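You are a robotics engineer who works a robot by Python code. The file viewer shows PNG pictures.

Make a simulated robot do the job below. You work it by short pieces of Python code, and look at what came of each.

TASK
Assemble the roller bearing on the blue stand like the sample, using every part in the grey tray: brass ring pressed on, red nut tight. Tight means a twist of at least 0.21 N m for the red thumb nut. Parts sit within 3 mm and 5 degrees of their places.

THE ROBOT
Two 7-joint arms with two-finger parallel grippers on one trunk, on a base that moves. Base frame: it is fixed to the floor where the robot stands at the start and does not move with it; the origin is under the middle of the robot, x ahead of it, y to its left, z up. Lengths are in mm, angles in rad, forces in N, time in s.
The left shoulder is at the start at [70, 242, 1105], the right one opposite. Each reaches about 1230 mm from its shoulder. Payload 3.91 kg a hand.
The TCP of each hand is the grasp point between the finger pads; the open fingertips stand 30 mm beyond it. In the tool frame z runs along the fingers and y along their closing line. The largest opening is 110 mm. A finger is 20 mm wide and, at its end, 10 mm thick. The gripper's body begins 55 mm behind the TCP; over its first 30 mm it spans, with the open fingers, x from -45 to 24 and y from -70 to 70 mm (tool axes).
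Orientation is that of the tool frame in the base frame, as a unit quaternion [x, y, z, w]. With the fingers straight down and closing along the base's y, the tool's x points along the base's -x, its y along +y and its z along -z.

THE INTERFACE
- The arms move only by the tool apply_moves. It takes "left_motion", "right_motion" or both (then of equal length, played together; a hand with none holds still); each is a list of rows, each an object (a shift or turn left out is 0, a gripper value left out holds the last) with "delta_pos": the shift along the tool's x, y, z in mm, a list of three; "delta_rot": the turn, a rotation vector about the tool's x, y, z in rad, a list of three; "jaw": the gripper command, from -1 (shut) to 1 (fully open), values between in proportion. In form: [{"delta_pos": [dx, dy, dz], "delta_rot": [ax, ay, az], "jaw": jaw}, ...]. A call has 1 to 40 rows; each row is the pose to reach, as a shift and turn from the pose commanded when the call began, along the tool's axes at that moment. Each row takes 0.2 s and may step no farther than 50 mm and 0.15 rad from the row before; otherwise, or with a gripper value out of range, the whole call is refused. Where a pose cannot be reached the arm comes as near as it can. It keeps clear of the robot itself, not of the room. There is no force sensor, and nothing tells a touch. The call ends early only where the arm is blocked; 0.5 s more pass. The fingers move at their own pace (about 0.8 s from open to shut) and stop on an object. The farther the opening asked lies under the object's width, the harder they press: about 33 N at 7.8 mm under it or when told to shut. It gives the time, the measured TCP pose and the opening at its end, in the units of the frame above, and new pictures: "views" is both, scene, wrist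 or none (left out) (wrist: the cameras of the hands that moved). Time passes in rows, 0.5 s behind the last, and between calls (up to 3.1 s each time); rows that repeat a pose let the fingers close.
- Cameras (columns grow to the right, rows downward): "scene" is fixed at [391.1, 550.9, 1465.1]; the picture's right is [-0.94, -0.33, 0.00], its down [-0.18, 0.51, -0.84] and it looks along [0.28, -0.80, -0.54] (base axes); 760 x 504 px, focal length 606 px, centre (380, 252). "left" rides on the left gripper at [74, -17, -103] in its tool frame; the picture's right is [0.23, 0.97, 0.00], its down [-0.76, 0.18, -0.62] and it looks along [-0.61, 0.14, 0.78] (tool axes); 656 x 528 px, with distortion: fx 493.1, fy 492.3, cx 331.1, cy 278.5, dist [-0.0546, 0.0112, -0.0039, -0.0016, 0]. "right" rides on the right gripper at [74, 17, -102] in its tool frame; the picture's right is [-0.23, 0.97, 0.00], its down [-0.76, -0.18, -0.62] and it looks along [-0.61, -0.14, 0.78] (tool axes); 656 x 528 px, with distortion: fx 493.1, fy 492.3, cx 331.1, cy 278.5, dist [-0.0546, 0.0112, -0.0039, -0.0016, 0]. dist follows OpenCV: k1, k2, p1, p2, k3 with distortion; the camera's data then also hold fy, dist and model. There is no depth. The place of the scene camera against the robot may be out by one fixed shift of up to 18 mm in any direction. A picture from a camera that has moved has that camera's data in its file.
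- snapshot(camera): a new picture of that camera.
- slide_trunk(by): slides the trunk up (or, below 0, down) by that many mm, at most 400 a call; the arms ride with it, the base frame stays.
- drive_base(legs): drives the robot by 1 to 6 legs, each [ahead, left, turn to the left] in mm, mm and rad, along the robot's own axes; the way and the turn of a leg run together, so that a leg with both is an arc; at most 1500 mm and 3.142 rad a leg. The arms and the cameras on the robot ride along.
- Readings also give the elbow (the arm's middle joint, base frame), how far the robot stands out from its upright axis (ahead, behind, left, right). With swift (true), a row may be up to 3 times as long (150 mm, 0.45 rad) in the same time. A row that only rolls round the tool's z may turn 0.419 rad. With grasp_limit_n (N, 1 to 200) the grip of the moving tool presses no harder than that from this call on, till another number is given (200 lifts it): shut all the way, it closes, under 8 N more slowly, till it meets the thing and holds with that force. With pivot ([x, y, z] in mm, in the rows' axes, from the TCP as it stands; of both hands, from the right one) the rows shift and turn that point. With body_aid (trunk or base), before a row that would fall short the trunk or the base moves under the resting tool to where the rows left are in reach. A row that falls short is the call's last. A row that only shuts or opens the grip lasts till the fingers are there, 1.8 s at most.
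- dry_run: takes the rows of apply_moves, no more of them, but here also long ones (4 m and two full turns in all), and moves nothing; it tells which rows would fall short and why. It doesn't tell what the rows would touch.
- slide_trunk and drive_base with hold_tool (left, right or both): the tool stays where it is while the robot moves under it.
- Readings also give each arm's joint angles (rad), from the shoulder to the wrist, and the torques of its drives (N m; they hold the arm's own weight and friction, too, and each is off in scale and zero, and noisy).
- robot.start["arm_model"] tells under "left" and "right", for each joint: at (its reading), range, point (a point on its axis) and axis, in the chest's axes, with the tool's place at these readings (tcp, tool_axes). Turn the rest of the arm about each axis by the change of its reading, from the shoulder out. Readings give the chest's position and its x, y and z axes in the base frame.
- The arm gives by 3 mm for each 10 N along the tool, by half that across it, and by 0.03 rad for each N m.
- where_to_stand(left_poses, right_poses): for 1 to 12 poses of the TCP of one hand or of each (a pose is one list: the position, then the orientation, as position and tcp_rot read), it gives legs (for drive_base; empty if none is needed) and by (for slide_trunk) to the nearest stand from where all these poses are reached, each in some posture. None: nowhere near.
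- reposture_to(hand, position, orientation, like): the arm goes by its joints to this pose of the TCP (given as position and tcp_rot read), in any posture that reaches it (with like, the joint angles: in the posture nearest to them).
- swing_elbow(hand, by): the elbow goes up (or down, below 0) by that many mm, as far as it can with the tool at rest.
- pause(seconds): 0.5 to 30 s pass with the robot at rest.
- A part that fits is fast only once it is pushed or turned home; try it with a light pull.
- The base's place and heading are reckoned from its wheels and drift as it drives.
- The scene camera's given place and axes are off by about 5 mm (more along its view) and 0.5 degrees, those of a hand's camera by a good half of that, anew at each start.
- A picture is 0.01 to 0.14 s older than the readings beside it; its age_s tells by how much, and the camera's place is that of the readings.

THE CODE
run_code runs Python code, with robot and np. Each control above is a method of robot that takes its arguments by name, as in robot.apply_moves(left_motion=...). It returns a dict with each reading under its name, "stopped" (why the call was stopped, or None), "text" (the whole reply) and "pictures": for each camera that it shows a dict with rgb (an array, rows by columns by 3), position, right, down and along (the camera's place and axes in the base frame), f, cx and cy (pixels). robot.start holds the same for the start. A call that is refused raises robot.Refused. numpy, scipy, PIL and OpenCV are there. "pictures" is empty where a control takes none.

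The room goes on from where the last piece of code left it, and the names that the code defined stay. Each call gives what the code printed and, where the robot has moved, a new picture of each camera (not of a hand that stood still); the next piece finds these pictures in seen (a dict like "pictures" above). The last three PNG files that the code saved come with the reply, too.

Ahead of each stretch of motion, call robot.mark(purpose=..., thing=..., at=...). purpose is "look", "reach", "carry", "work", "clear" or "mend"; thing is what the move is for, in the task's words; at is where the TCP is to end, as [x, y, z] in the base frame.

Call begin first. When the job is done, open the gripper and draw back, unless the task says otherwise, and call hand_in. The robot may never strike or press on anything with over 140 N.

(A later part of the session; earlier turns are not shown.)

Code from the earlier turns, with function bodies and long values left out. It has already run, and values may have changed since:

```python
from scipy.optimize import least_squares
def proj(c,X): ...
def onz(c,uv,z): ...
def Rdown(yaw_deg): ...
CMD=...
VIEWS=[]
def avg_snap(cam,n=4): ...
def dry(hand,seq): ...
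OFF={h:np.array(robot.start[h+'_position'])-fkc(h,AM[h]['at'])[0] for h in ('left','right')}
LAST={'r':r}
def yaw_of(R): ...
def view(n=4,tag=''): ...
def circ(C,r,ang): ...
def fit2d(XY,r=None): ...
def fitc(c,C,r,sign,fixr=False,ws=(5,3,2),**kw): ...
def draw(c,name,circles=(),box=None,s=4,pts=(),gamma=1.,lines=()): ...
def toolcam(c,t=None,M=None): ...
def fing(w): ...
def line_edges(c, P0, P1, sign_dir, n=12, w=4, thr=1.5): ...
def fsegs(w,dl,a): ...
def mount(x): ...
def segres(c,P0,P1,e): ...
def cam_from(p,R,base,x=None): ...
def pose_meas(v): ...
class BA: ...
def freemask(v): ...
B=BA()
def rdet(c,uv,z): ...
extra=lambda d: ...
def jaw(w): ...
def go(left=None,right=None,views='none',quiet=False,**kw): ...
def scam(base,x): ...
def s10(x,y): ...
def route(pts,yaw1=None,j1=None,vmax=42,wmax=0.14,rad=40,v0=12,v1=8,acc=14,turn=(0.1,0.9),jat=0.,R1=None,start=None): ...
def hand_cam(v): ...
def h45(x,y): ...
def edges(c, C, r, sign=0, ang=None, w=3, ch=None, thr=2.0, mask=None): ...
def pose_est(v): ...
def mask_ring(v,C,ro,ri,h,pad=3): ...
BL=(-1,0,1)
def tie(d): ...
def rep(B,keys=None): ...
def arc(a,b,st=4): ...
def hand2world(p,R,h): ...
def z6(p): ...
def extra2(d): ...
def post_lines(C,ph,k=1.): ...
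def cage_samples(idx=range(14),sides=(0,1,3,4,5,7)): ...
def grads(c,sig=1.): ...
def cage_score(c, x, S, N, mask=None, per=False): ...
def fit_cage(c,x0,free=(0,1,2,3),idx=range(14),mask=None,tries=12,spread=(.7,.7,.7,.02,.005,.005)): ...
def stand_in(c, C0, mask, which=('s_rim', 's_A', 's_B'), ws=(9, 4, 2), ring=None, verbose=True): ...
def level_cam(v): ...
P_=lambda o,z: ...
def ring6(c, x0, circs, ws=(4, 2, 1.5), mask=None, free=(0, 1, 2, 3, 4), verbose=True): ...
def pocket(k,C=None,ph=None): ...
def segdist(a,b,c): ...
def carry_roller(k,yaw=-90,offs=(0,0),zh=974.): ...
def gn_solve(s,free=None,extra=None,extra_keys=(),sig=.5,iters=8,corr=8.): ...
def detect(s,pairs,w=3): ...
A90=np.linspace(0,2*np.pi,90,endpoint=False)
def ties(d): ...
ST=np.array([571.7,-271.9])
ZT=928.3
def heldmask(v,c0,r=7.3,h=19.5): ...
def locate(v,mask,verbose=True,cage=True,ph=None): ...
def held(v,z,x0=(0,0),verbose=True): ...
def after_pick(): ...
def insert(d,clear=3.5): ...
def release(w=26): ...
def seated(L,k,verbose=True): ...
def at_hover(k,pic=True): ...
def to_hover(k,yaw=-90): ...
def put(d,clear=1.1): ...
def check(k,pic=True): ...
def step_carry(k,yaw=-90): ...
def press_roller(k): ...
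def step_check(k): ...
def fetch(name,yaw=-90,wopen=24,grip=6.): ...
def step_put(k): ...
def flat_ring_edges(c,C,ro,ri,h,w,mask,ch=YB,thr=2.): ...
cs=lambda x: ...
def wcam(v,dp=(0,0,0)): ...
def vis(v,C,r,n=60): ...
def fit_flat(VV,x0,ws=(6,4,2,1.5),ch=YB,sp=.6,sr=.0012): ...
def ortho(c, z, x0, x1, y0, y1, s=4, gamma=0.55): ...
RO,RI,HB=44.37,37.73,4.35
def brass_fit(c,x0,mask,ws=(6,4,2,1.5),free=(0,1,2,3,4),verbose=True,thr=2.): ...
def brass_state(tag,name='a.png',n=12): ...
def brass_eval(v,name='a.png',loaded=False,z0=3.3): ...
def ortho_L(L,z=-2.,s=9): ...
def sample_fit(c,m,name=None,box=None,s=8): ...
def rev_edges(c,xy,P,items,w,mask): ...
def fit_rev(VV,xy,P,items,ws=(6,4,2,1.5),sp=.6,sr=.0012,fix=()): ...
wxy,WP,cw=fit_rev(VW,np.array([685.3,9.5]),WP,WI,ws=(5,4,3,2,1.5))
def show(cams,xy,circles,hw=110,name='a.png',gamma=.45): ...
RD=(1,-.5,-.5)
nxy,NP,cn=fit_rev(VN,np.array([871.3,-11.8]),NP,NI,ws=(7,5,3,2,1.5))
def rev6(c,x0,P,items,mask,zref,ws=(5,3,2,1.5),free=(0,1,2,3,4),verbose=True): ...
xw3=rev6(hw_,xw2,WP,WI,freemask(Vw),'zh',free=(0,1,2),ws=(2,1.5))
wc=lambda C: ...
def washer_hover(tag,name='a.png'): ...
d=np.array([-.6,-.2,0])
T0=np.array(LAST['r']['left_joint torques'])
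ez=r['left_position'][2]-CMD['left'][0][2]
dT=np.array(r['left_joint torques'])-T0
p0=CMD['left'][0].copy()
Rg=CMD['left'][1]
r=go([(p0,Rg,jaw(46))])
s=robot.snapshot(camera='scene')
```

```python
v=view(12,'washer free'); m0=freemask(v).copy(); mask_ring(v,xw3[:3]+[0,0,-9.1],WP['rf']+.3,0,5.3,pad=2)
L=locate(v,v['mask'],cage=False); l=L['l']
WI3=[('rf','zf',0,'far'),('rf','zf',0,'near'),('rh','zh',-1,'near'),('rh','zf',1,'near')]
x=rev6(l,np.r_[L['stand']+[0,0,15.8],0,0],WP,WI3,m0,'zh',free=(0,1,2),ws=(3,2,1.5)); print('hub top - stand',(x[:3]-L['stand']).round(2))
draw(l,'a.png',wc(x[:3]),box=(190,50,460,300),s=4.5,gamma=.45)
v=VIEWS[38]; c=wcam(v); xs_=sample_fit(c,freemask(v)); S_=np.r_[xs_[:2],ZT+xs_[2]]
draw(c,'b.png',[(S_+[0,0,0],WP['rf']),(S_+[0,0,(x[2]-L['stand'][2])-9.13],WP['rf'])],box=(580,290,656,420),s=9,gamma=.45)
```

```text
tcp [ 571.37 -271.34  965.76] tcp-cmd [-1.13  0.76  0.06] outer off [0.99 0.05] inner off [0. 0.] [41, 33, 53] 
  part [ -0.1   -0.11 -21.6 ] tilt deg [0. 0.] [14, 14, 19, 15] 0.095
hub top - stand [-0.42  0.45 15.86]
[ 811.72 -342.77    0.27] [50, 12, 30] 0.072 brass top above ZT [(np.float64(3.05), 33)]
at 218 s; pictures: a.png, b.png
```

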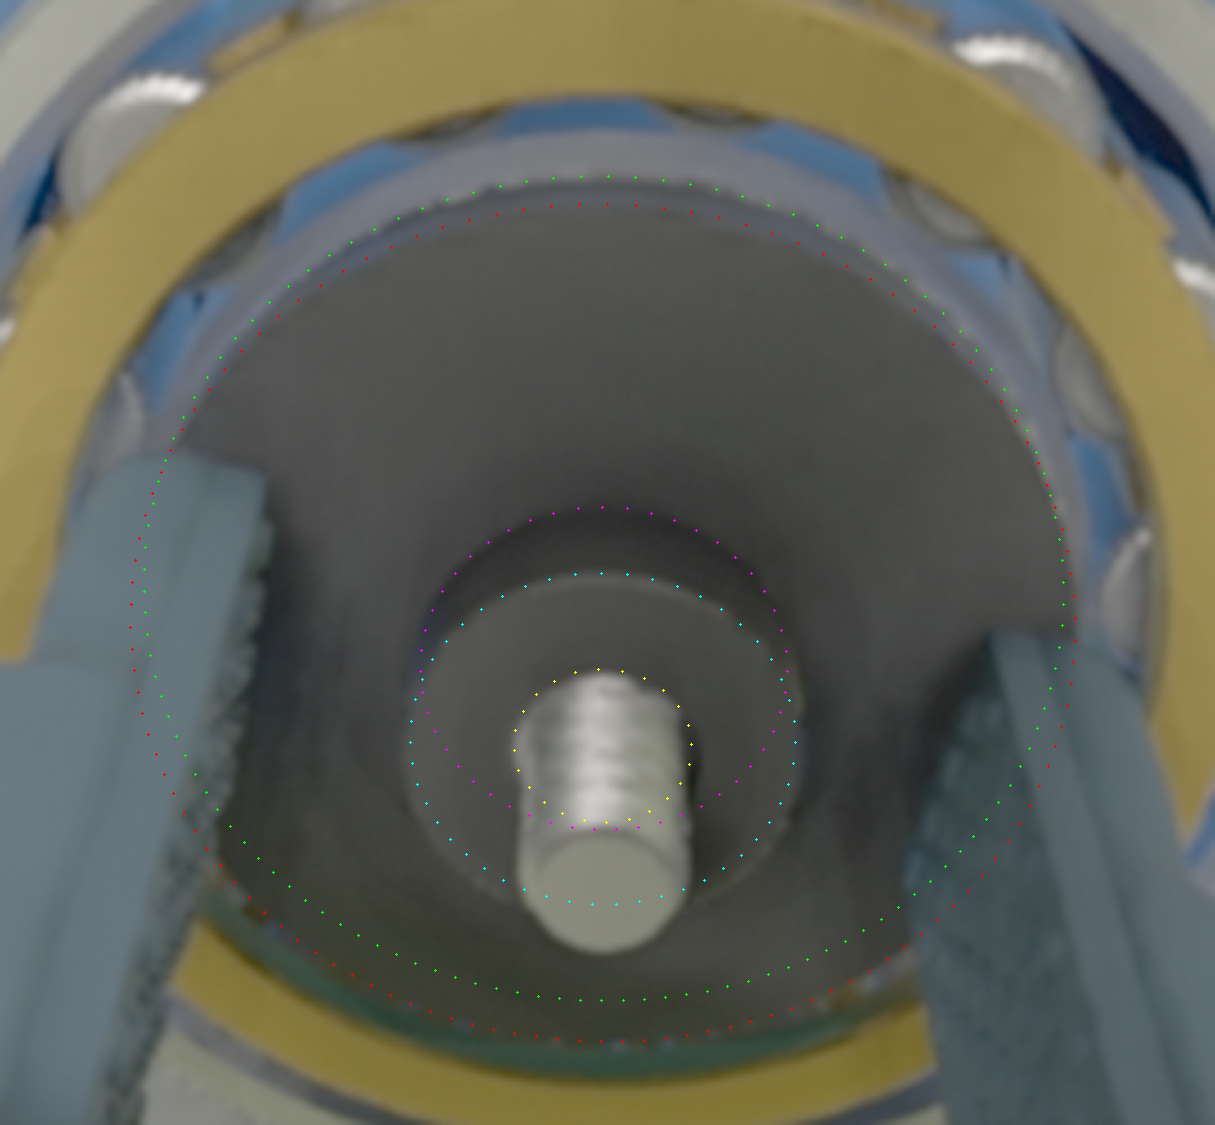

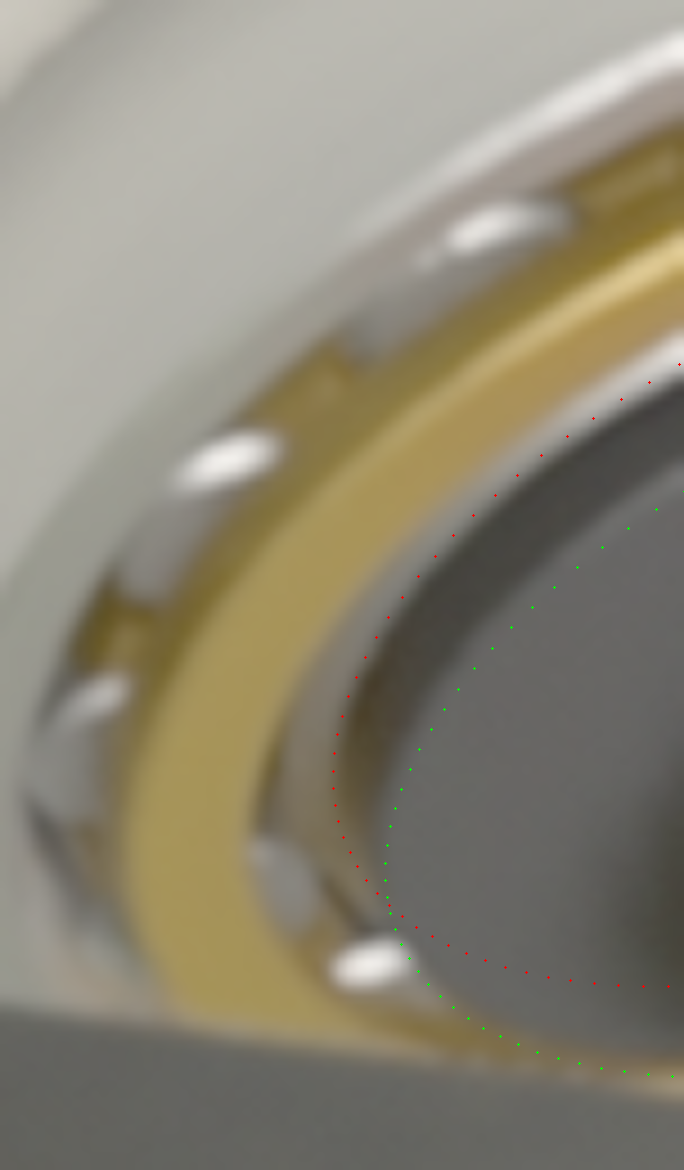

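```python
p0=CMD['left'][0].copy(); tg=np.array([872.2,-12.6,934.])
robot.mark(purpose='reach',thing='red nut',at=[872.2,-12.6,922.5])
path=route([p0+[0,0,48],[tg[0],tg[1],985],tg],yaw1=-15,j1=jaw(46),vmax=47,rad=16,v0=10,v1=5,acc=11,turn=(.15,.85))
for q in path: print(q[0].round(1),round(yaw_of(q[1])))
print(dry('left',path))
r=go(path)
```

```text
[ 572.5 -272.1  974.9] -90
[ 572.5 -272.1  994.4] -90
[ 586.2 -260.2 1012.1] -85
[ 616.2 -234.3 1009.5] -78
[ 649.  -205.9 1006.4] -70
[ 681.7 -177.5 1003.2] -63
[ 714.5 -149.1 1000.1] -56
[ 747.3 -120.7  997. ] -49
[780.1 -92.4 993.8] -42
[812.9 -64.  990.7] -35
[845.6 -35.6 987.5] -28
[869.8 -14.7 977.9] -20
[872.2 -12.6 953.4] -15
[872.2 -12.6 938.6] -15
[872.2 -12.6 934. ] -15
every row is in reach
t 221.6 pos [872.4, -10.1, 934.2] err [0.2 2.5 0.2] rot err mrad [5.  7.4 3.2] w 45.9 
  q [1.581, 0.379, -1.539, 1.442, 1.569, -1.607, 0.805] tq [57.2, 0.14, 19.47, 1.32, 0.14, 0.09, -0.03] elb [587.0, 406.0, 1116.8]
at 222 s; pictures: scene, left
```

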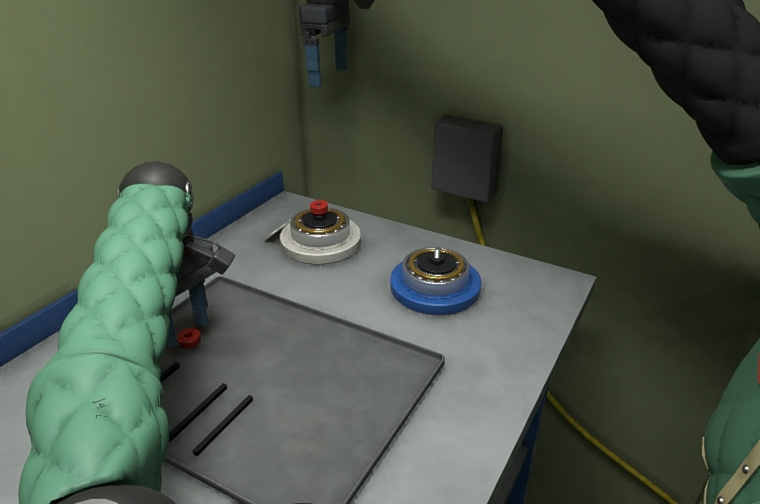

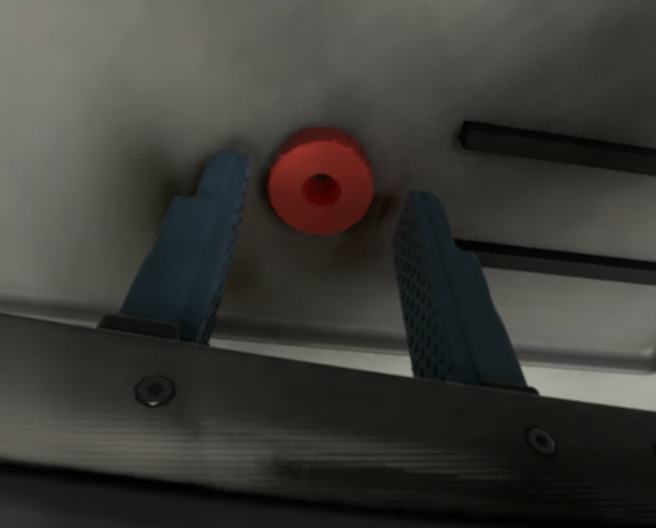

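```python
Vn=view(10,'nut hover'); ln,Rn=level_cam(Vn); pn=pose_est(Vn)[0]
NI2=[('ro','zt',-1,'far',dict(ch=RD,thr=2)),('rt','zt',-1,'near',dict(ch=(1,0,0),thr=2)),('rb','zt',1,'all',dict(ch=(1,0,0),thr=2))]
x0=np.r_[np.r_[nxy,NP['zt']-.5]-pn,0,0]
xa=rev6(ln,x0,NP,NI2,freemask(Vn),'zt',free=(0,1),ws=(9,6,3,2,1.5)); xb_=rev6(ln,xa,NP,NI2,freemask(Vn),'zt',free=(0,1,2),ws=(2,1.5))
print(pn,pn-CMD['left'][0],xa[:3]+pn)
q=proj(ln,xa[:3])[0]; draw(ln,'a.png',[(xa[:3],NP['ro']),(xa[:3],NP['rb']),(xa[:3]-[0,0,11.5],NP['ro'])],box=(q[0]-110,q[1]-100,q[0]+110,q[1]+90),s=5,gamma=.6);
```

```text
part [ -2.17  -0.85 -33.48] tilt deg [0. 0.] [32, 13, 36] 0.088
  part [ -2.35  -0.83 -33.18] tilt deg [0. 0.] [32, 13, 36] 0.07
[872.18 -11.05 934.05] [-0.02  1.55  0.05] [870.01 -11.9  900.57]
at 222 s; pictures: a.png
```

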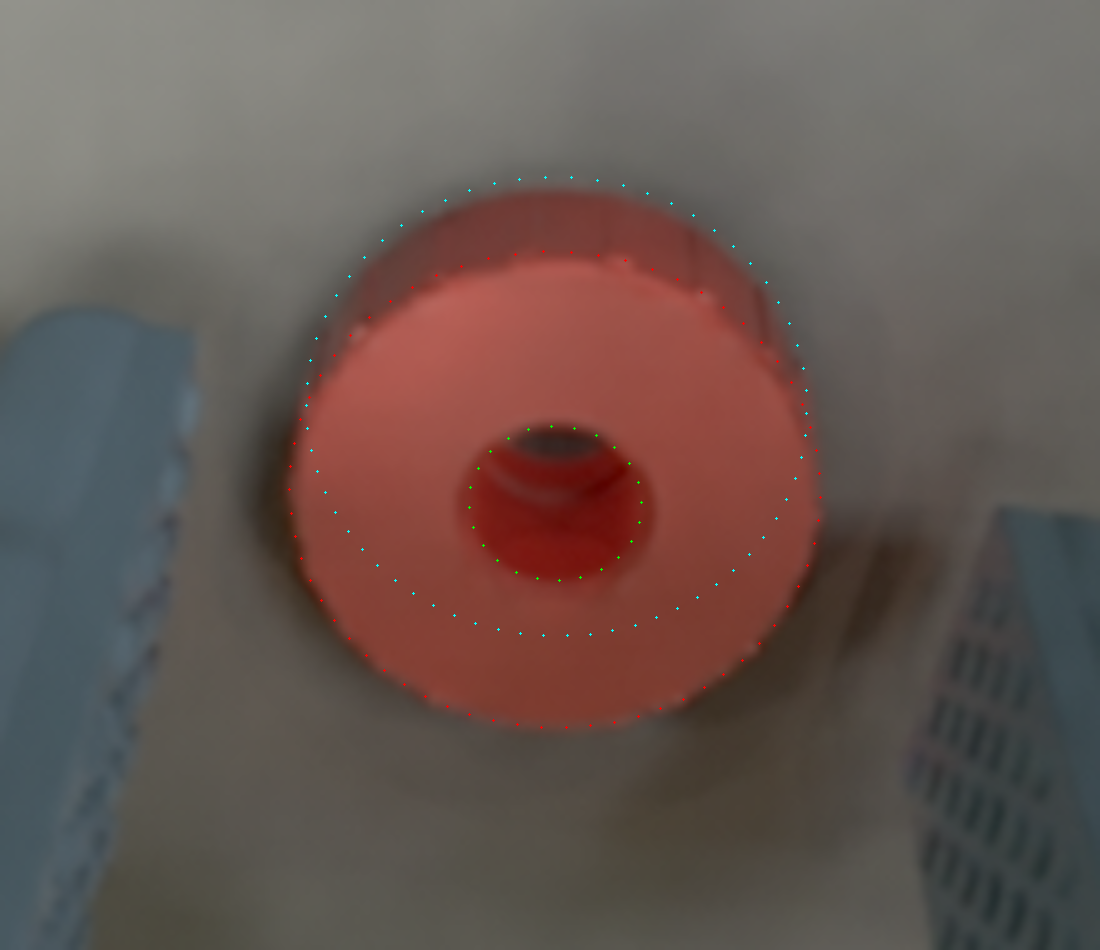

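```python
p0=CMD['left'][0].copy(); Rg=CMD['left'][1]; d=np.array([-2.1,-.85,0])
r=go([(p0+d*.8+[0,0,-4],Rg,None),(p0+d+[0,0,-9],Rg,None),(p0+d+[0,0,-11.7],Rg,None),(p0+d+[0,0,-11.7],Rg,jaw(24))])
```

```text
t 223.6 pos [869.3, -11.2, 922.2] err [-0.8   2.25 -0.1 ] rot err mrad [ 1.7 -2.2  1.2] w 30.4 
  q [1.567, 0.382, -1.541, 1.456, 1.552, -1.592, 0.815] tq [55.99, 0.12, 18.8, 1.98, 0.15, -0.02, 0.01] elb [585.7, 408.8, 1108.6]
at 224 s; pictures: scene, left
```

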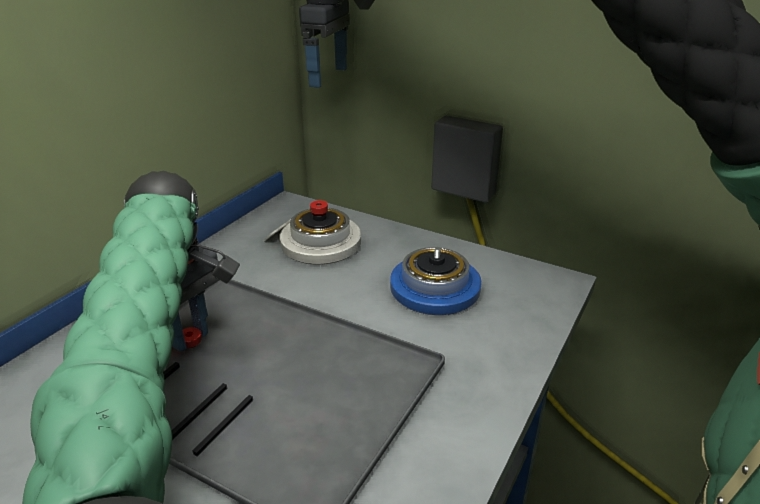

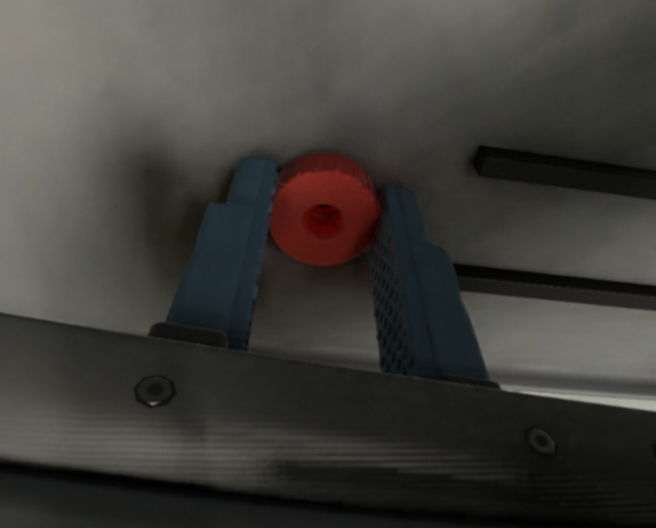

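```python
Vg=view(10,'nut gripped'); hg=hand_cam(Vg); z=900.6-pose_est(Vg)[0][2]; print(z)
xg=rev6(hg,[0,0,z,0,0],NP,NI2,freemask(Vg),'zt',free=(0,1),ws=(6,3,2,1.5)); xg3=rev6(hg,xg,NP,NI2,freemask(Vg),'zt',free=(0,1,2),ws=(2,1.5)); xg5=rev6(hg,xg3,NP,NI2,freemask(Vg),'zt',ws=(2,1.5))
draw(hg,'a.png',[(xg[:3],NP['ro']),(xg[:3],NP['rb']),(xg[:3]-[0,0,10],NP['ro']),(xg[:3]-[0,0,16],5.2)],box=(230,120,420,290),s=6,gamma=.6)
q=proj(ln,xa[:3])[0]; draw(ln,'b.png',[(xa[:3],NP['rb'])]+[(xa[:3]-[0,0,h],5.2) for h in (14,16,18)],box=(q[0]-35,q[1]-45,q[0]+35,q[1]+25),s=14,gamma=.6);
```

```text
-21.498893869633093
  part [  1.43  -0.14 -21.5 ] tilt deg [0. 0.] [18, 15, 17] 0.134
  part [  0.16  -0.09 -19.38] tilt deg [0. 0.] [19, 16, 20] 0.064
  part [  0.68  -0.04 -20.25] tilt deg [ 0.24 -0.73] [19, 16, 20] 0.057
at 224 s; pictures: a.png, b.png
```

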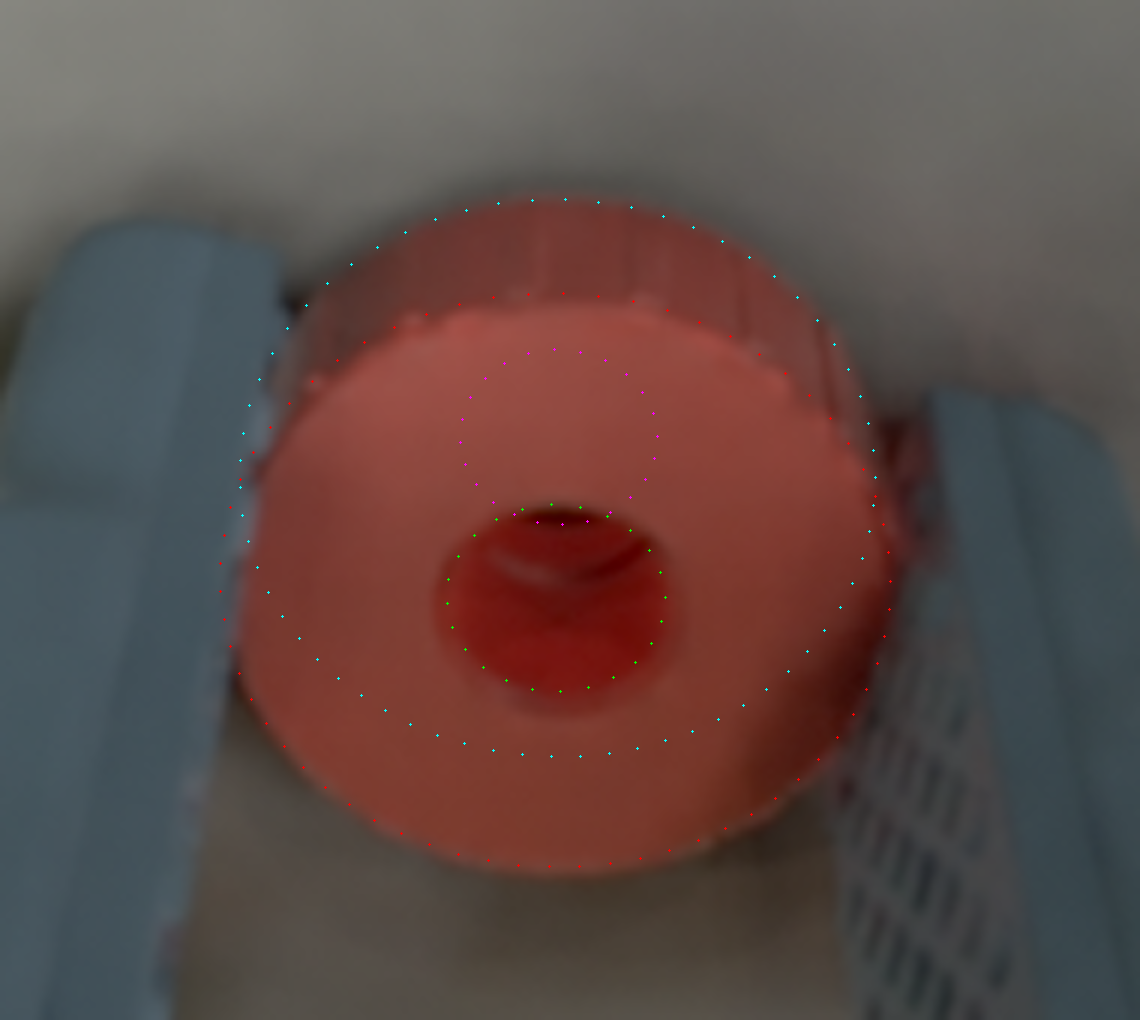

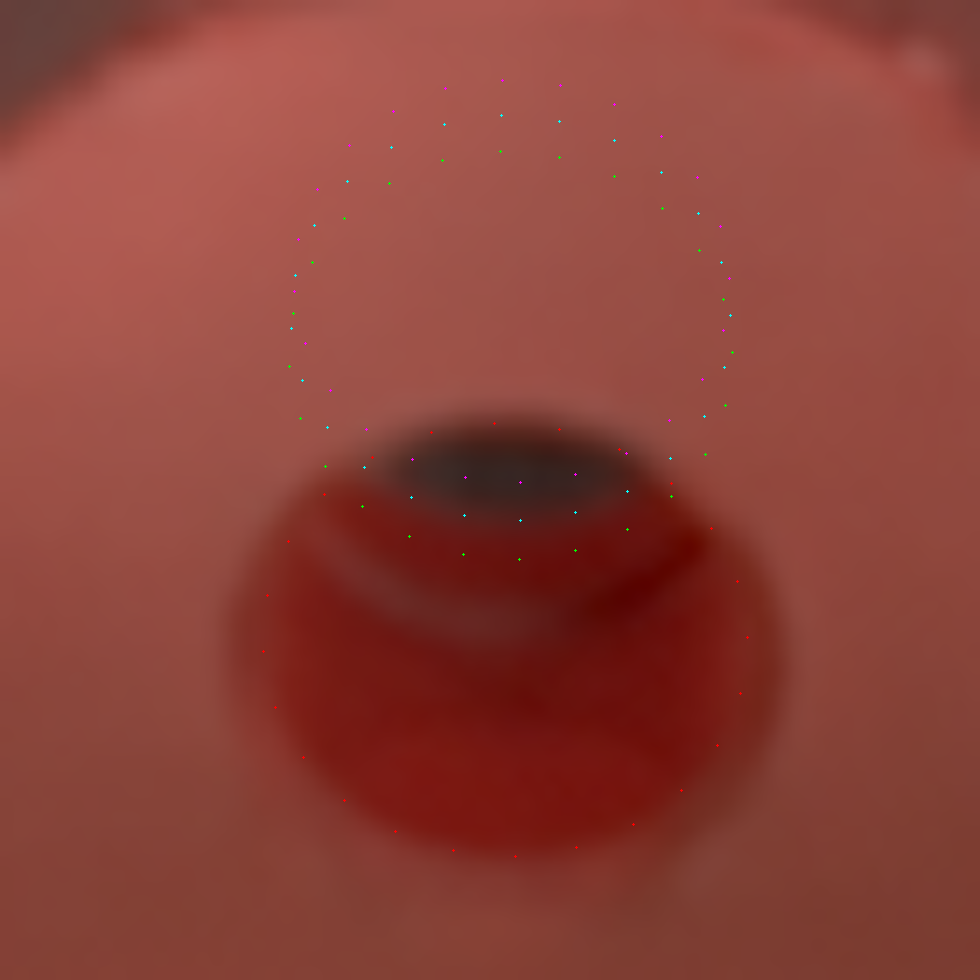

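```python
XN=np.array([1.0,-.1,-20.8]); Y0=62.
off=hand2world(np.zeros(3),Rdown(Y0),XN)[:2]; print(off)
p0=CMD['left'][0].copy(); tg=np.r_[ST-off+[1.0,-.6],1002.5]
robot.mark(purpose='carry',thing='red nut',at=[tg[0],tg[1],995.])
path=route([[p0[0],p0[1],975],[tg[0],tg[1],1022],tg],yaw1=Y0,vmax=44,rad=20,v0=6,v1=3,acc=9,turn=(.12,.8))
for p in path: print(p[0].round(1),round(np.linalg.norm(p[0][:2]-ST),1),round(yaw_of(p[1])))
t=dry('left',path); print(t)
if 'every row' in t: r=go(path)
```

```text
[0.56 0.84]
[870.1 -13.4 927.9] 394.8 -15
[870.1 -13.4 941.8] 394.8 -14
[868.7 -14.7 963.9] 392.9 -7
[849.3 -31.6 978.2] 367.1 0
[820.  -57.1 982.9] 328.3 7
[789.4 -83.8 987.7] 287.7 14
[ 758.7 -110.6  992.6] 247.0 21
[ 728.1 -137.3  997.4] 206.3 28
[ 697.4 -164.  1002.2] 165.7 35
[ 666.8 -190.8 1007.1] 125.0 42
[ 636.1 -217.5 1011.9] 84.3 49
[ 609.  -241.2 1016.2] 48.3 56
[ 588.1 -259.4 1019.5] 20.6 62
[ 574.2 -271.6 1015.8] 2.5 62
[ 572.1 -273.3 1005.3] 1.5 62
[ 572.1 -273.3 1002.5] 1.5 62
every row is in reach
t 227.0 pos [572.5, -272.5, 1002.8] err [0.36 0.84 0.3 ] rot err mrad [0.3 7.2 0.1] w 30.4 
  q [1.684, 0.04, -1.503, 1.775, 1.691, -1.616, 2.822] tq [47.7, 1.21, 19.64, -0.53, -0.1, 0.09, 0.0] elb [608.2, 226.2, 1171.0]
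at 227 s; pictures: scene, left
```

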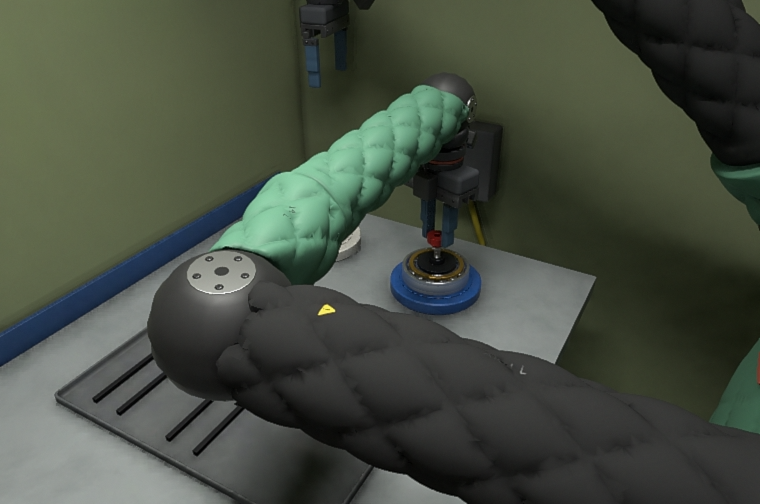

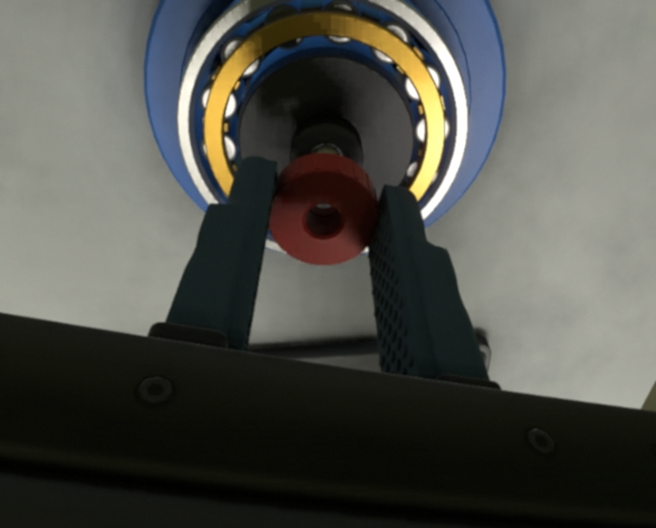

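```python
def locate2(v,mask,verbose=True,x0=None):
    # stand from its rim, the outer ring, the brass ring and the washer's flange
    l,R=level_cam(v); p=pose_est(v)[0]; C=np.r_[ST,ZT]-p if x0 is None else np.array(x0)
    zS=B.par['zS'][0]-ZT
    x=np.r_[C,OFF['outer'],OFF['brass']]
    items=[(B.par['rS'][0],zS,-1,dict(ch=BL),0),(48.49,-1.65,1,dict(thr=1.5),3),(54.79,-.45,0,dict(thr=1.5),3)]
    cen=lambda x,it:np.r_[x[:2]+(x[it[4]:it[4]+2] if it[4] else 0),x[2]+it[1]]
    for w,use,br in ((12,[0],0),(7,[0],0),(4,[0],1),(3,[0,1],1),(2,[0,1,2],1),(1.5,[0,1,2],1)):
        E=[(items[i],edges(l,cen(x,items[i]),items[i][0],items[i][2],ang=A90,w=w,mask=mask,**items[i][3])[0]) for i in use]
        if br:
            for nm,t,e in flat_ring_edges(l,np.r_[x[:2]+x[5:7],x[2]+3.35],RO,RI,HB,w,mask):
                if t=='t': E.append(((RO if nm=='o' else RI,3.35,0,0,5),e))
        E=[(it,e) for it,e in E if len(e)>5]
        def f(y):
            r_=np.concatenate([np.linalg.norm(onz(l,e,cen(y,it)[2])[:,:2]-cen(y,it)[:2],axis=1)-it[0] for it,e in E])
            return np.r_[np.sign(r_)*np.sqrt(np.log1p((r_/.12)**2))*.6,(y[3:5]-OFF['outer'])/.3,(y[5:7]-OFF['brass'])/.3,(y[:3]-C)/2]
        x=least_squares(f,x).x
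    out=dict(l=l,R=R,p=p,stand=x[:3],outer=x[:2]+x[3:5],brass=x[:2]+x[5:7],tcp=np.r_[ST,ZT]-x[:3],v=v)
    if verbose: print(' tcp',out['tcp'].round(2),'tcp-cmd',(out['tcp']-v['cmd'][0]).round(2),'outer off',x[3:5].round(2),'brass off',x[5:7].round(2),[len(e) for it,e in E])
    return out
OFF=dict(outer=np.array([1.0,.05]),brass=np.array([.45,.1]))
def drawL(L,extra=(),name='a.png',hw=210,s=3,gamma=.5):
    S=L['stand']; q=proj(L['l'],S)[0]
    draw(L['l'],name,[(np.r_[L['outer'],S[2]-1.65],48.49,0),(np.r_[L['outer'],S[2]-.45],54.79,1),(S-[0,0,28.1],75.14,4),(np.r_[L['brass'],S[2]+3.35],RO,0),(np.r_[L['brass'],S[2]+3.35],RI,0)]+list(extra),box=(q[0]-hw,q[1]-hw,q[0]+hw,q[1]+hw),s=s,gamma=gamma)
Vh=view(10,'nut over stud'); hh=hand_cam(Vh); m0=freemask(Vh).copy()
xk=rev6(hh,np.r_[XN,0,0],NP,NI2,m0,'zt',free=(0,1),ws=(3,2,1.5)); xk3=rev6(hh,xk,NP,NI2,m0,'zt',free=(0,1,2),ws=(2,1.5))
mask_ring(Vh,xk[:3],16.5,0,10.5,pad=2); Lh=locate2(Vh,Vh['mask'])
nb=hand2world(np.zeros(3),Lh['R'],xk[:3]-[0,0,16]); print('nut bottom - stand',(nb-Lh['stand']).round(2))
drawL(Lh,[(nb+[0,0,16],16.2,2),(Lh['stand']+[-.4,.45,15.9],12.6,3),(Lh['stand']+[-.4,.45,6.7],31.72,3)])
```

```text
part [  1.12   0.08 -20.8 ] tilt deg [0. 0.] [20, 1, 42] 0.04
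  part [  1.6    0.19 -21.5 ] tilt deg [0. 0.] [20, 1, 43] 0.036
 tcp [ 572.38 -272.59 1003.97] tcp-cmd [0.24 0.75 1.47] outer off [1.02 0.01] brass off [ 0.37 -0.39] [35, 34, 10, 34, 32]
nut bottom - stand [ 0.91  0.34 38.87]
at 227 s; pictures: a.png
```

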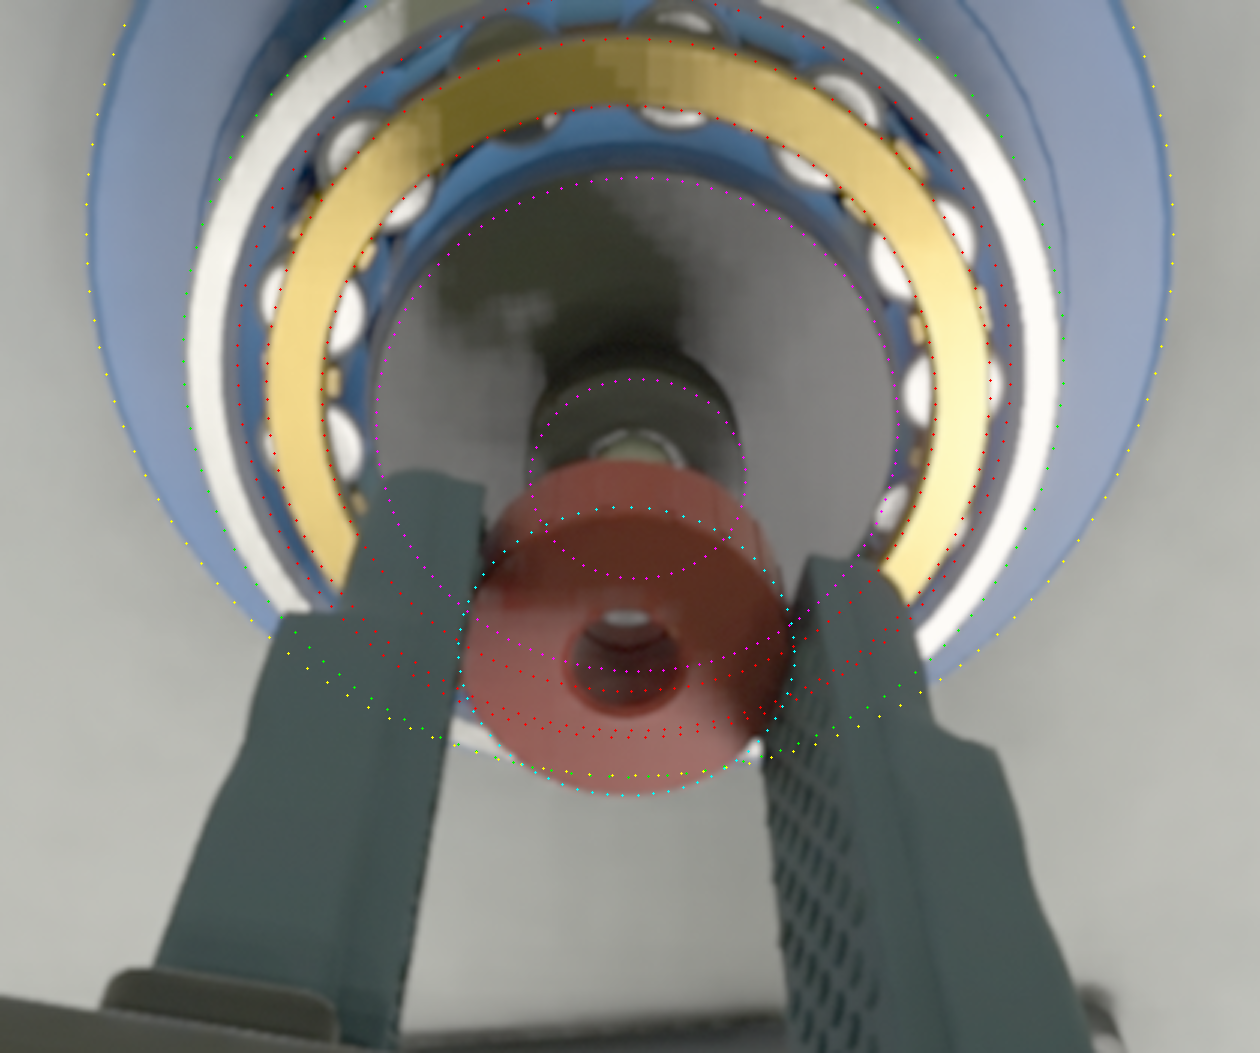

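```python
p0=CMD['left'][0].copy(); Rg=CMD['left'][1]; d=np.array([-1.1,-.6,0]); T0=np.array(LAST['r']['left_joint torques'])
r=go([(p0+d+[0,0,-a],Rg,None) for a in (2,5,8,11)])
print(np.array(r['left_joint torques'])-T0)
```

```text
t 228.1 pos [571.4, -273.8, 991.4] err [ 0.36  0.14 -0.1 ] rot err mrad [1.4 5.5 0.1] w 30.4 
  q [1.672, 0.038, -1.515, 1.778, 1.676, -1.609, 2.826] tq [47.35, 1.19, 20.33, -0.3, 0.13, 0.28, 0.0] elb [609.3, 225.2, 1164.5]
[-0.35 -0.02  0.69  0.23  0.23  0.19  0.  ]
at 228 s; pictures: scene, left
```

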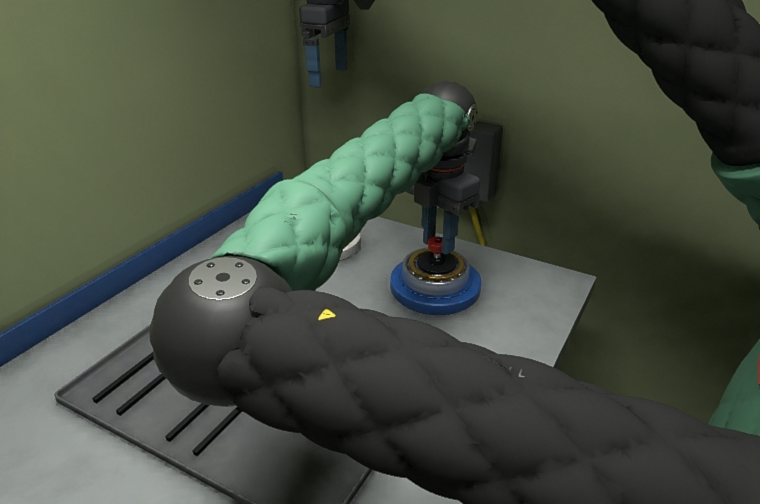

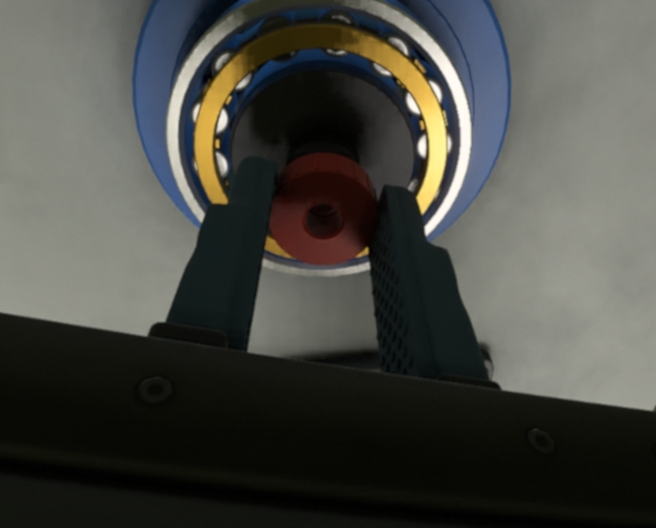

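```python
def nut_state(tag,held=True,name='a.png',n=8,loaded=True):
    v=view(n,tag)
    if loaded: v['cmd0']=v['cmd']; v['cmd']=(v['p'].copy(),v['cmd'][1])
    h=hand_cam(v); m0=freemask(v).copy()
    x=rev6(h,np.r_[NS['x'],0,0],NP,NI2,m0,'zt',free=(0,1),ws=(4,3,2,1.5),verbose=False)
    mask_ring(v,x[:3],16.5,0,10.5,pad=2); L=locate2(v,v['mask'],verbose=False)
    t=hand2world(np.zeros(3),L['R'],x[:3]); L['nut']=t; L['x']=x; L['m0']=m0
    print(' tcp',L['tcp'].round(2),'tcp-cmd',(L['tcp']-CMD['left'][0]).round(2),'nut in hand',x[:3].round(2),'nut top - stand',(t-L['stand']).round(2))
    if name: drawL(L,[(t,16.2,2),(t,5.3,2),(L['stand']+[0,0,31.7],4.2,3)],name=name)
    return L
NS=dict(x=np.array([1.35,.1,-21.1]))
Ln=nut_state('nut on stud')
Sc,_=avg_snap('scene',8); draw(Sc,'b.png',[],box=(385,200,490,320),s=9,gamma=.7);
```

```text
tcp [ 570.78 -273.52  992.2 ] tcp-cmd [-0.26  0.41  0.7 ] nut in hand [  1.3    0.12 -21.1 ] nut top - stand [-0.52 -0.39 42.8 ]
at 228 s; pictures: a.png, b.png
```

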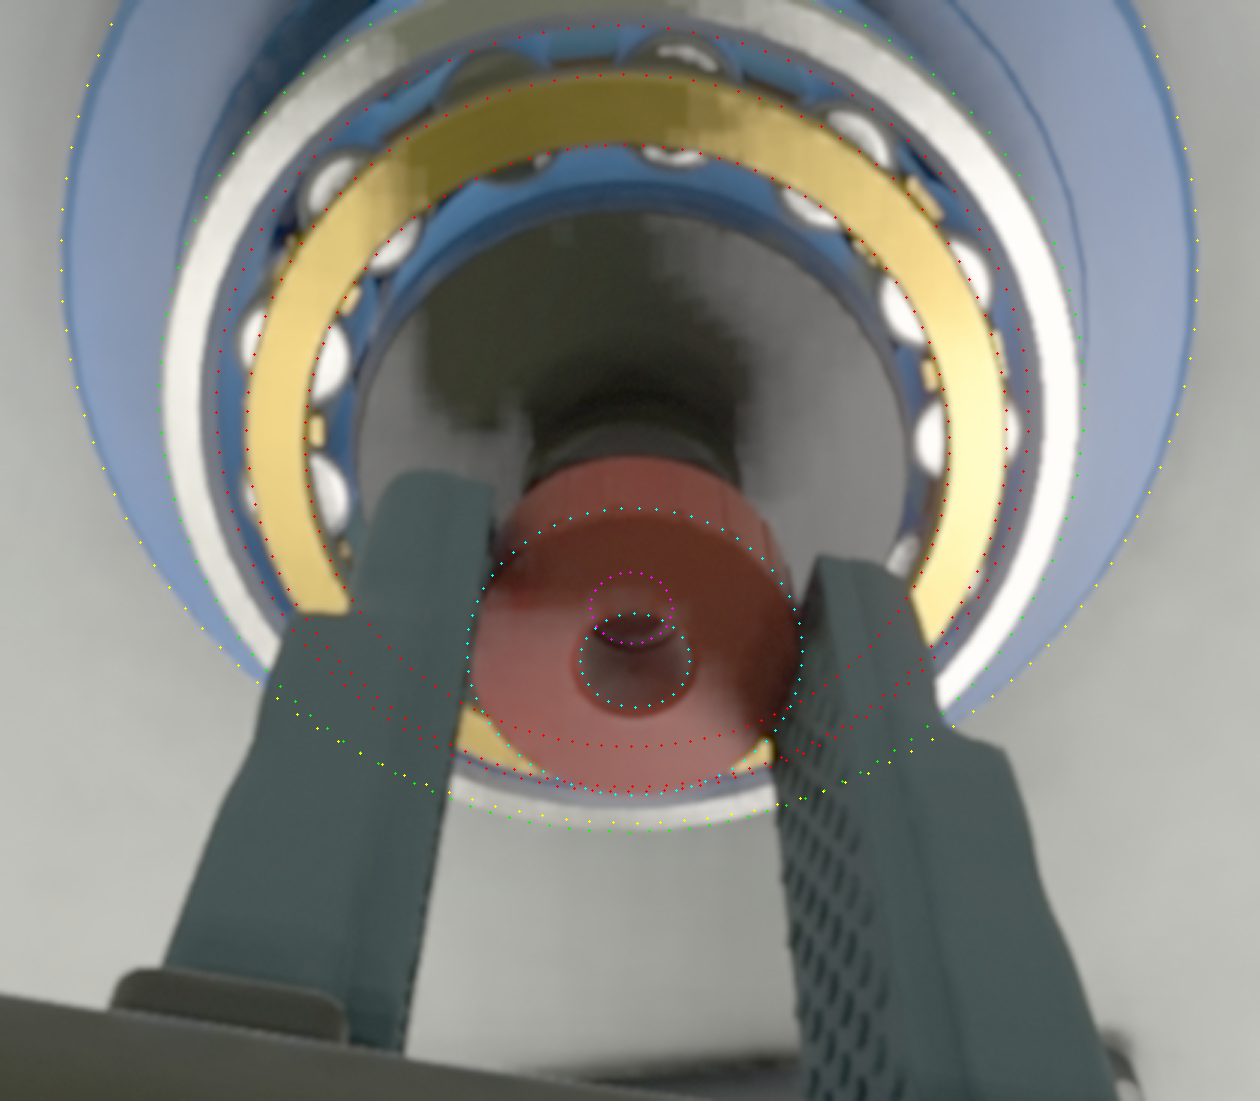

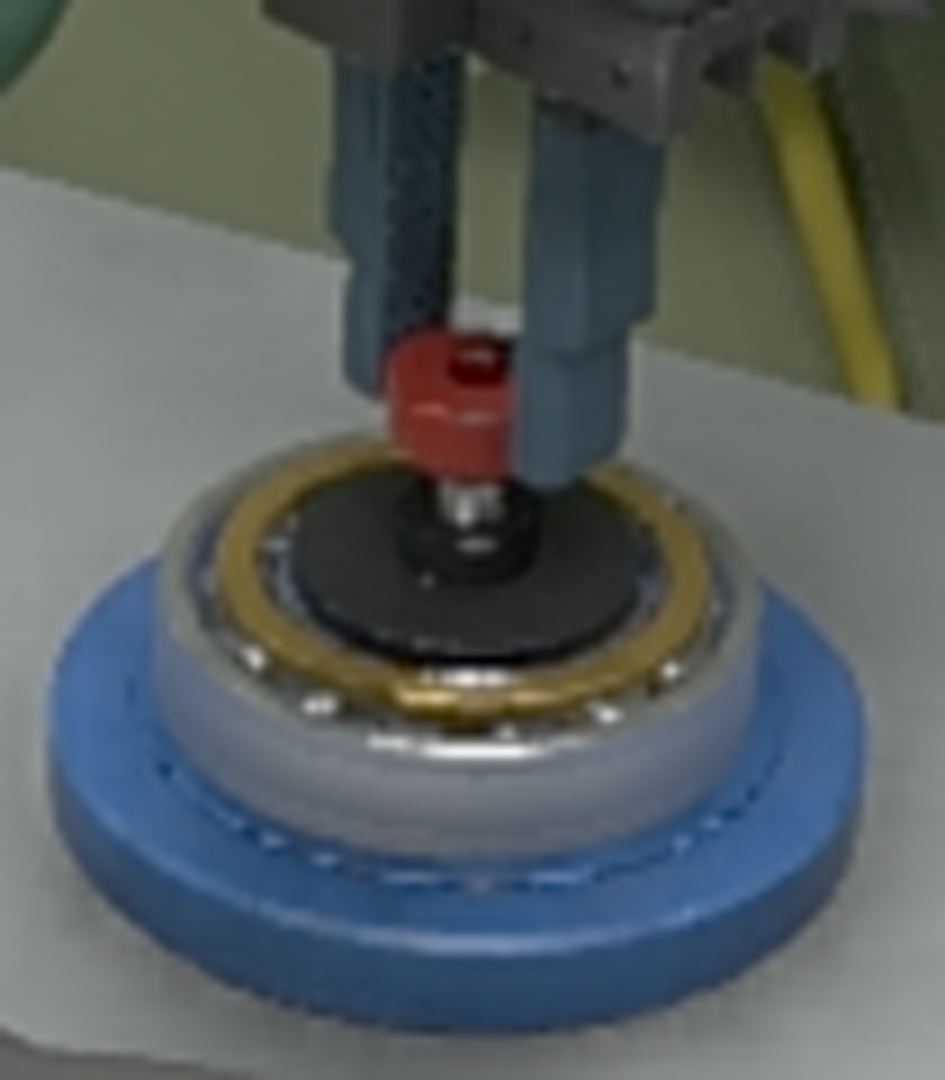

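```python
p0=CMD['left'][0].copy(); Rg=CMD['left'][1]; d=np.array([.4,.3,0])
r=go([(p0+d+[0,0,-a],Rg,None) for a in (2.2,4.5)])
print(np.array(r['left_joint torques'])-T0)
```

```text
t 228.7 pos [571.0, -273.9, 988.1] err [-0.44 -0.26  1.1 ] rot err mrad [-0.3  4.5  0.1] w 30.4 
  q [1.669, 0.042, -1.517, 1.78, 1.672, -1.606, 2.826] tq [44.59, 1.17, 16.75, 0.01, -0.24, 0.17, -0.04] elb [608.4, 225.6, 1166.0]
[-3.11 -0.04 -2.89  0.54 -0.14  0.08 -0.04]
at 229 s; pictures: scene
```

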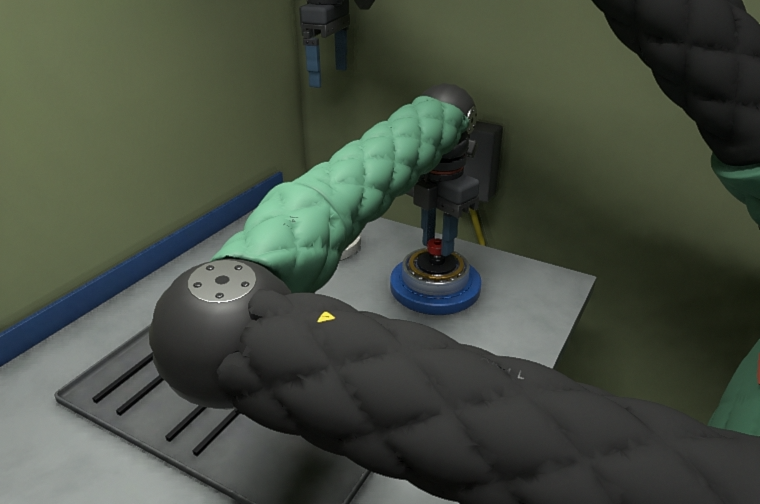

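```python
Ln=nut_state('nut on stud 2')
```

```text
tcp [ 571.27 -272.86  988.89] tcp-cmd [-0.17  0.77  1.89] nut in hand [  1.94   0.85 -21.1 ] nut top - stand [-0.37  1.11 39.48]
at 229 s; pictures: a.png
```

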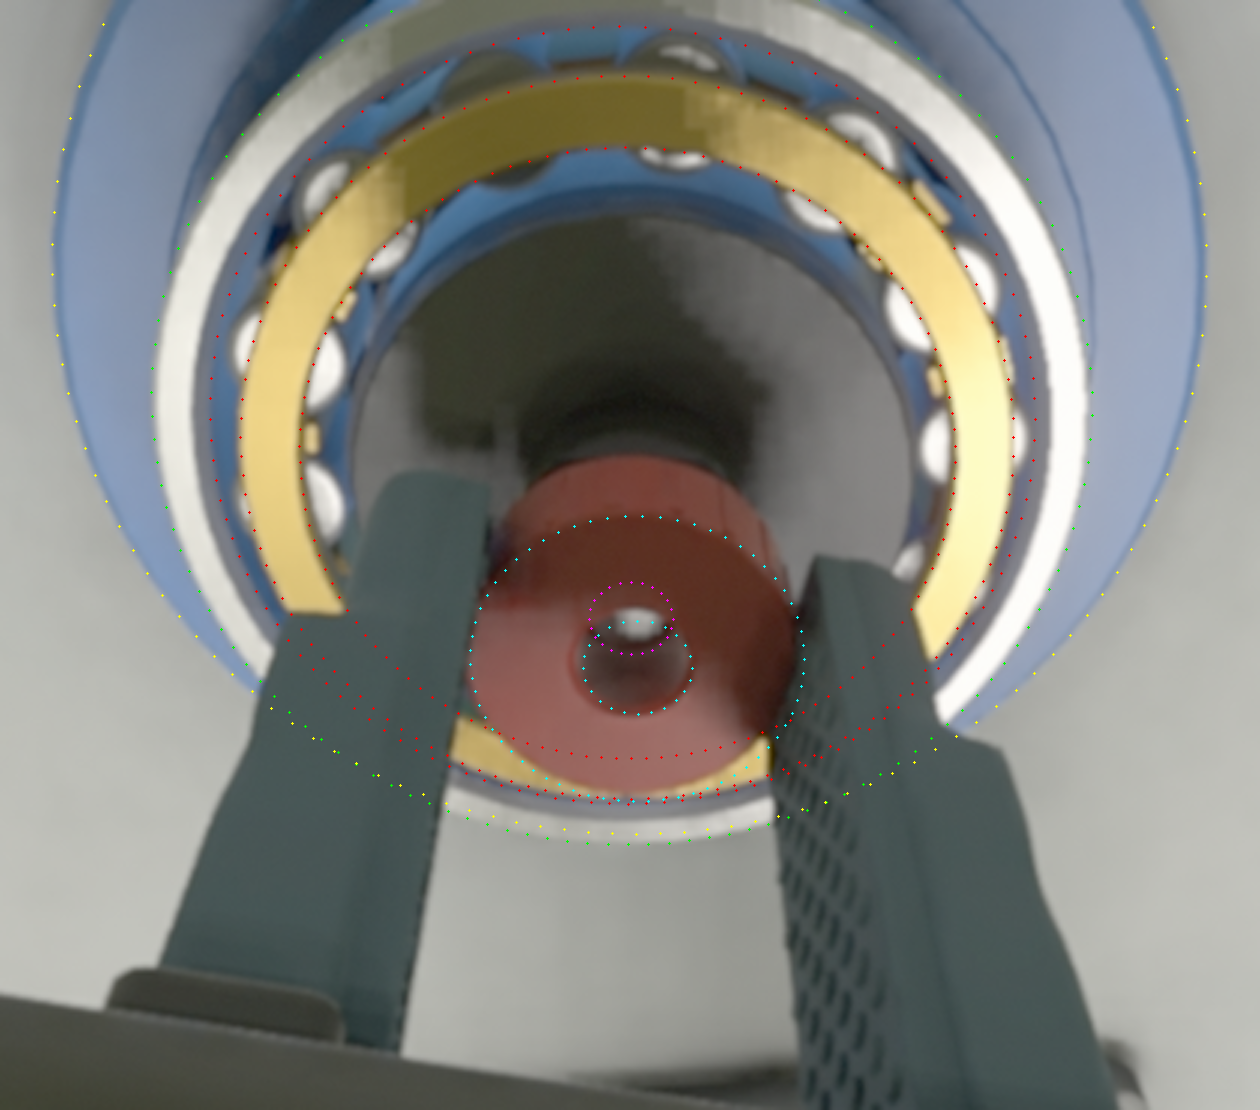

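```python
print(robot.start['arm_model']['left'] if not isinstance(robot.start['arm_model']['left'],dict) else {k:(v if k!='joints' else [j['range'] for j in v]) for k,v in robot.start['arm_model']['left'].items()})
def roll_angles(A,first=.14,mx=.415,last=.2):
    s=np.sign(A); A=abs(A)
    if A<=first: return [s*A]
    if A<=first+last+.05: return [s*A*.4,s*A]
    n=int(np.ceil((A-first-last)/mx)); st=[first]+[(A-first-last)/n]*n+[last]
    return list(s*np.cumsum(st))
rows=[{'delta_pos':[0,0,1.0],'delta_rot':[0,0,float(a)]} for a in roll_angles(5.65)]
print(len(rows))
for kw in ({},{'pivot':[-1.3,.1,21.]}):
    try: print(robot.dry_run(left_motion=rows,**kw)['text'])
    except Exception as e: print('refused',e)
```

```text
{'at': [1.58336, 0.62954, -1.12661, 1.65894, 1.61408, -2.01533, 1.03969], 'range': [[-1.15192, 2.96706], [-0.40143, 2.56563], [-2.56563, 2.56563], [0.03491, 2.51327], [-2.86234, 2.86234], [-2.00713, 2.00713], [-3.00197, 3.00197]], 'point': [[57.7, 154.2, 1.7], [57.7, 240.8, 1.8], [188.8, 336.3, 5.0], [514.1, 532.0, 29.0], [617.2, 426.9, 101.1], [769.4, 162.3, 249.6], [770.6, 162.4, 194.6]], 'axis': [[0.0, -1.0, -0.0015], [-0.0236, -0.0015, 0.9997], [-0.8081, -0.5887, -0.02], [0.2743, -0.346, -0.8973], [-0.4482, 0.7795, -0.4376], [-0.8619, -0.5067, -0.0198], [-0.0214, -0.0027, 0.9998]], 'slides': [False, False, False, False, False, False, False], 'tcp': [773.5, 162.8, 59.6], 'tool_axes': [[-0.9998, -0.0002, -0.0214], [-0.0003, 1.0, 0.0027], [0.0214, 0.0027, -0.9998]]}
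15
every row is in reach
every row is in reach
at 229 s; pictures: scene
```

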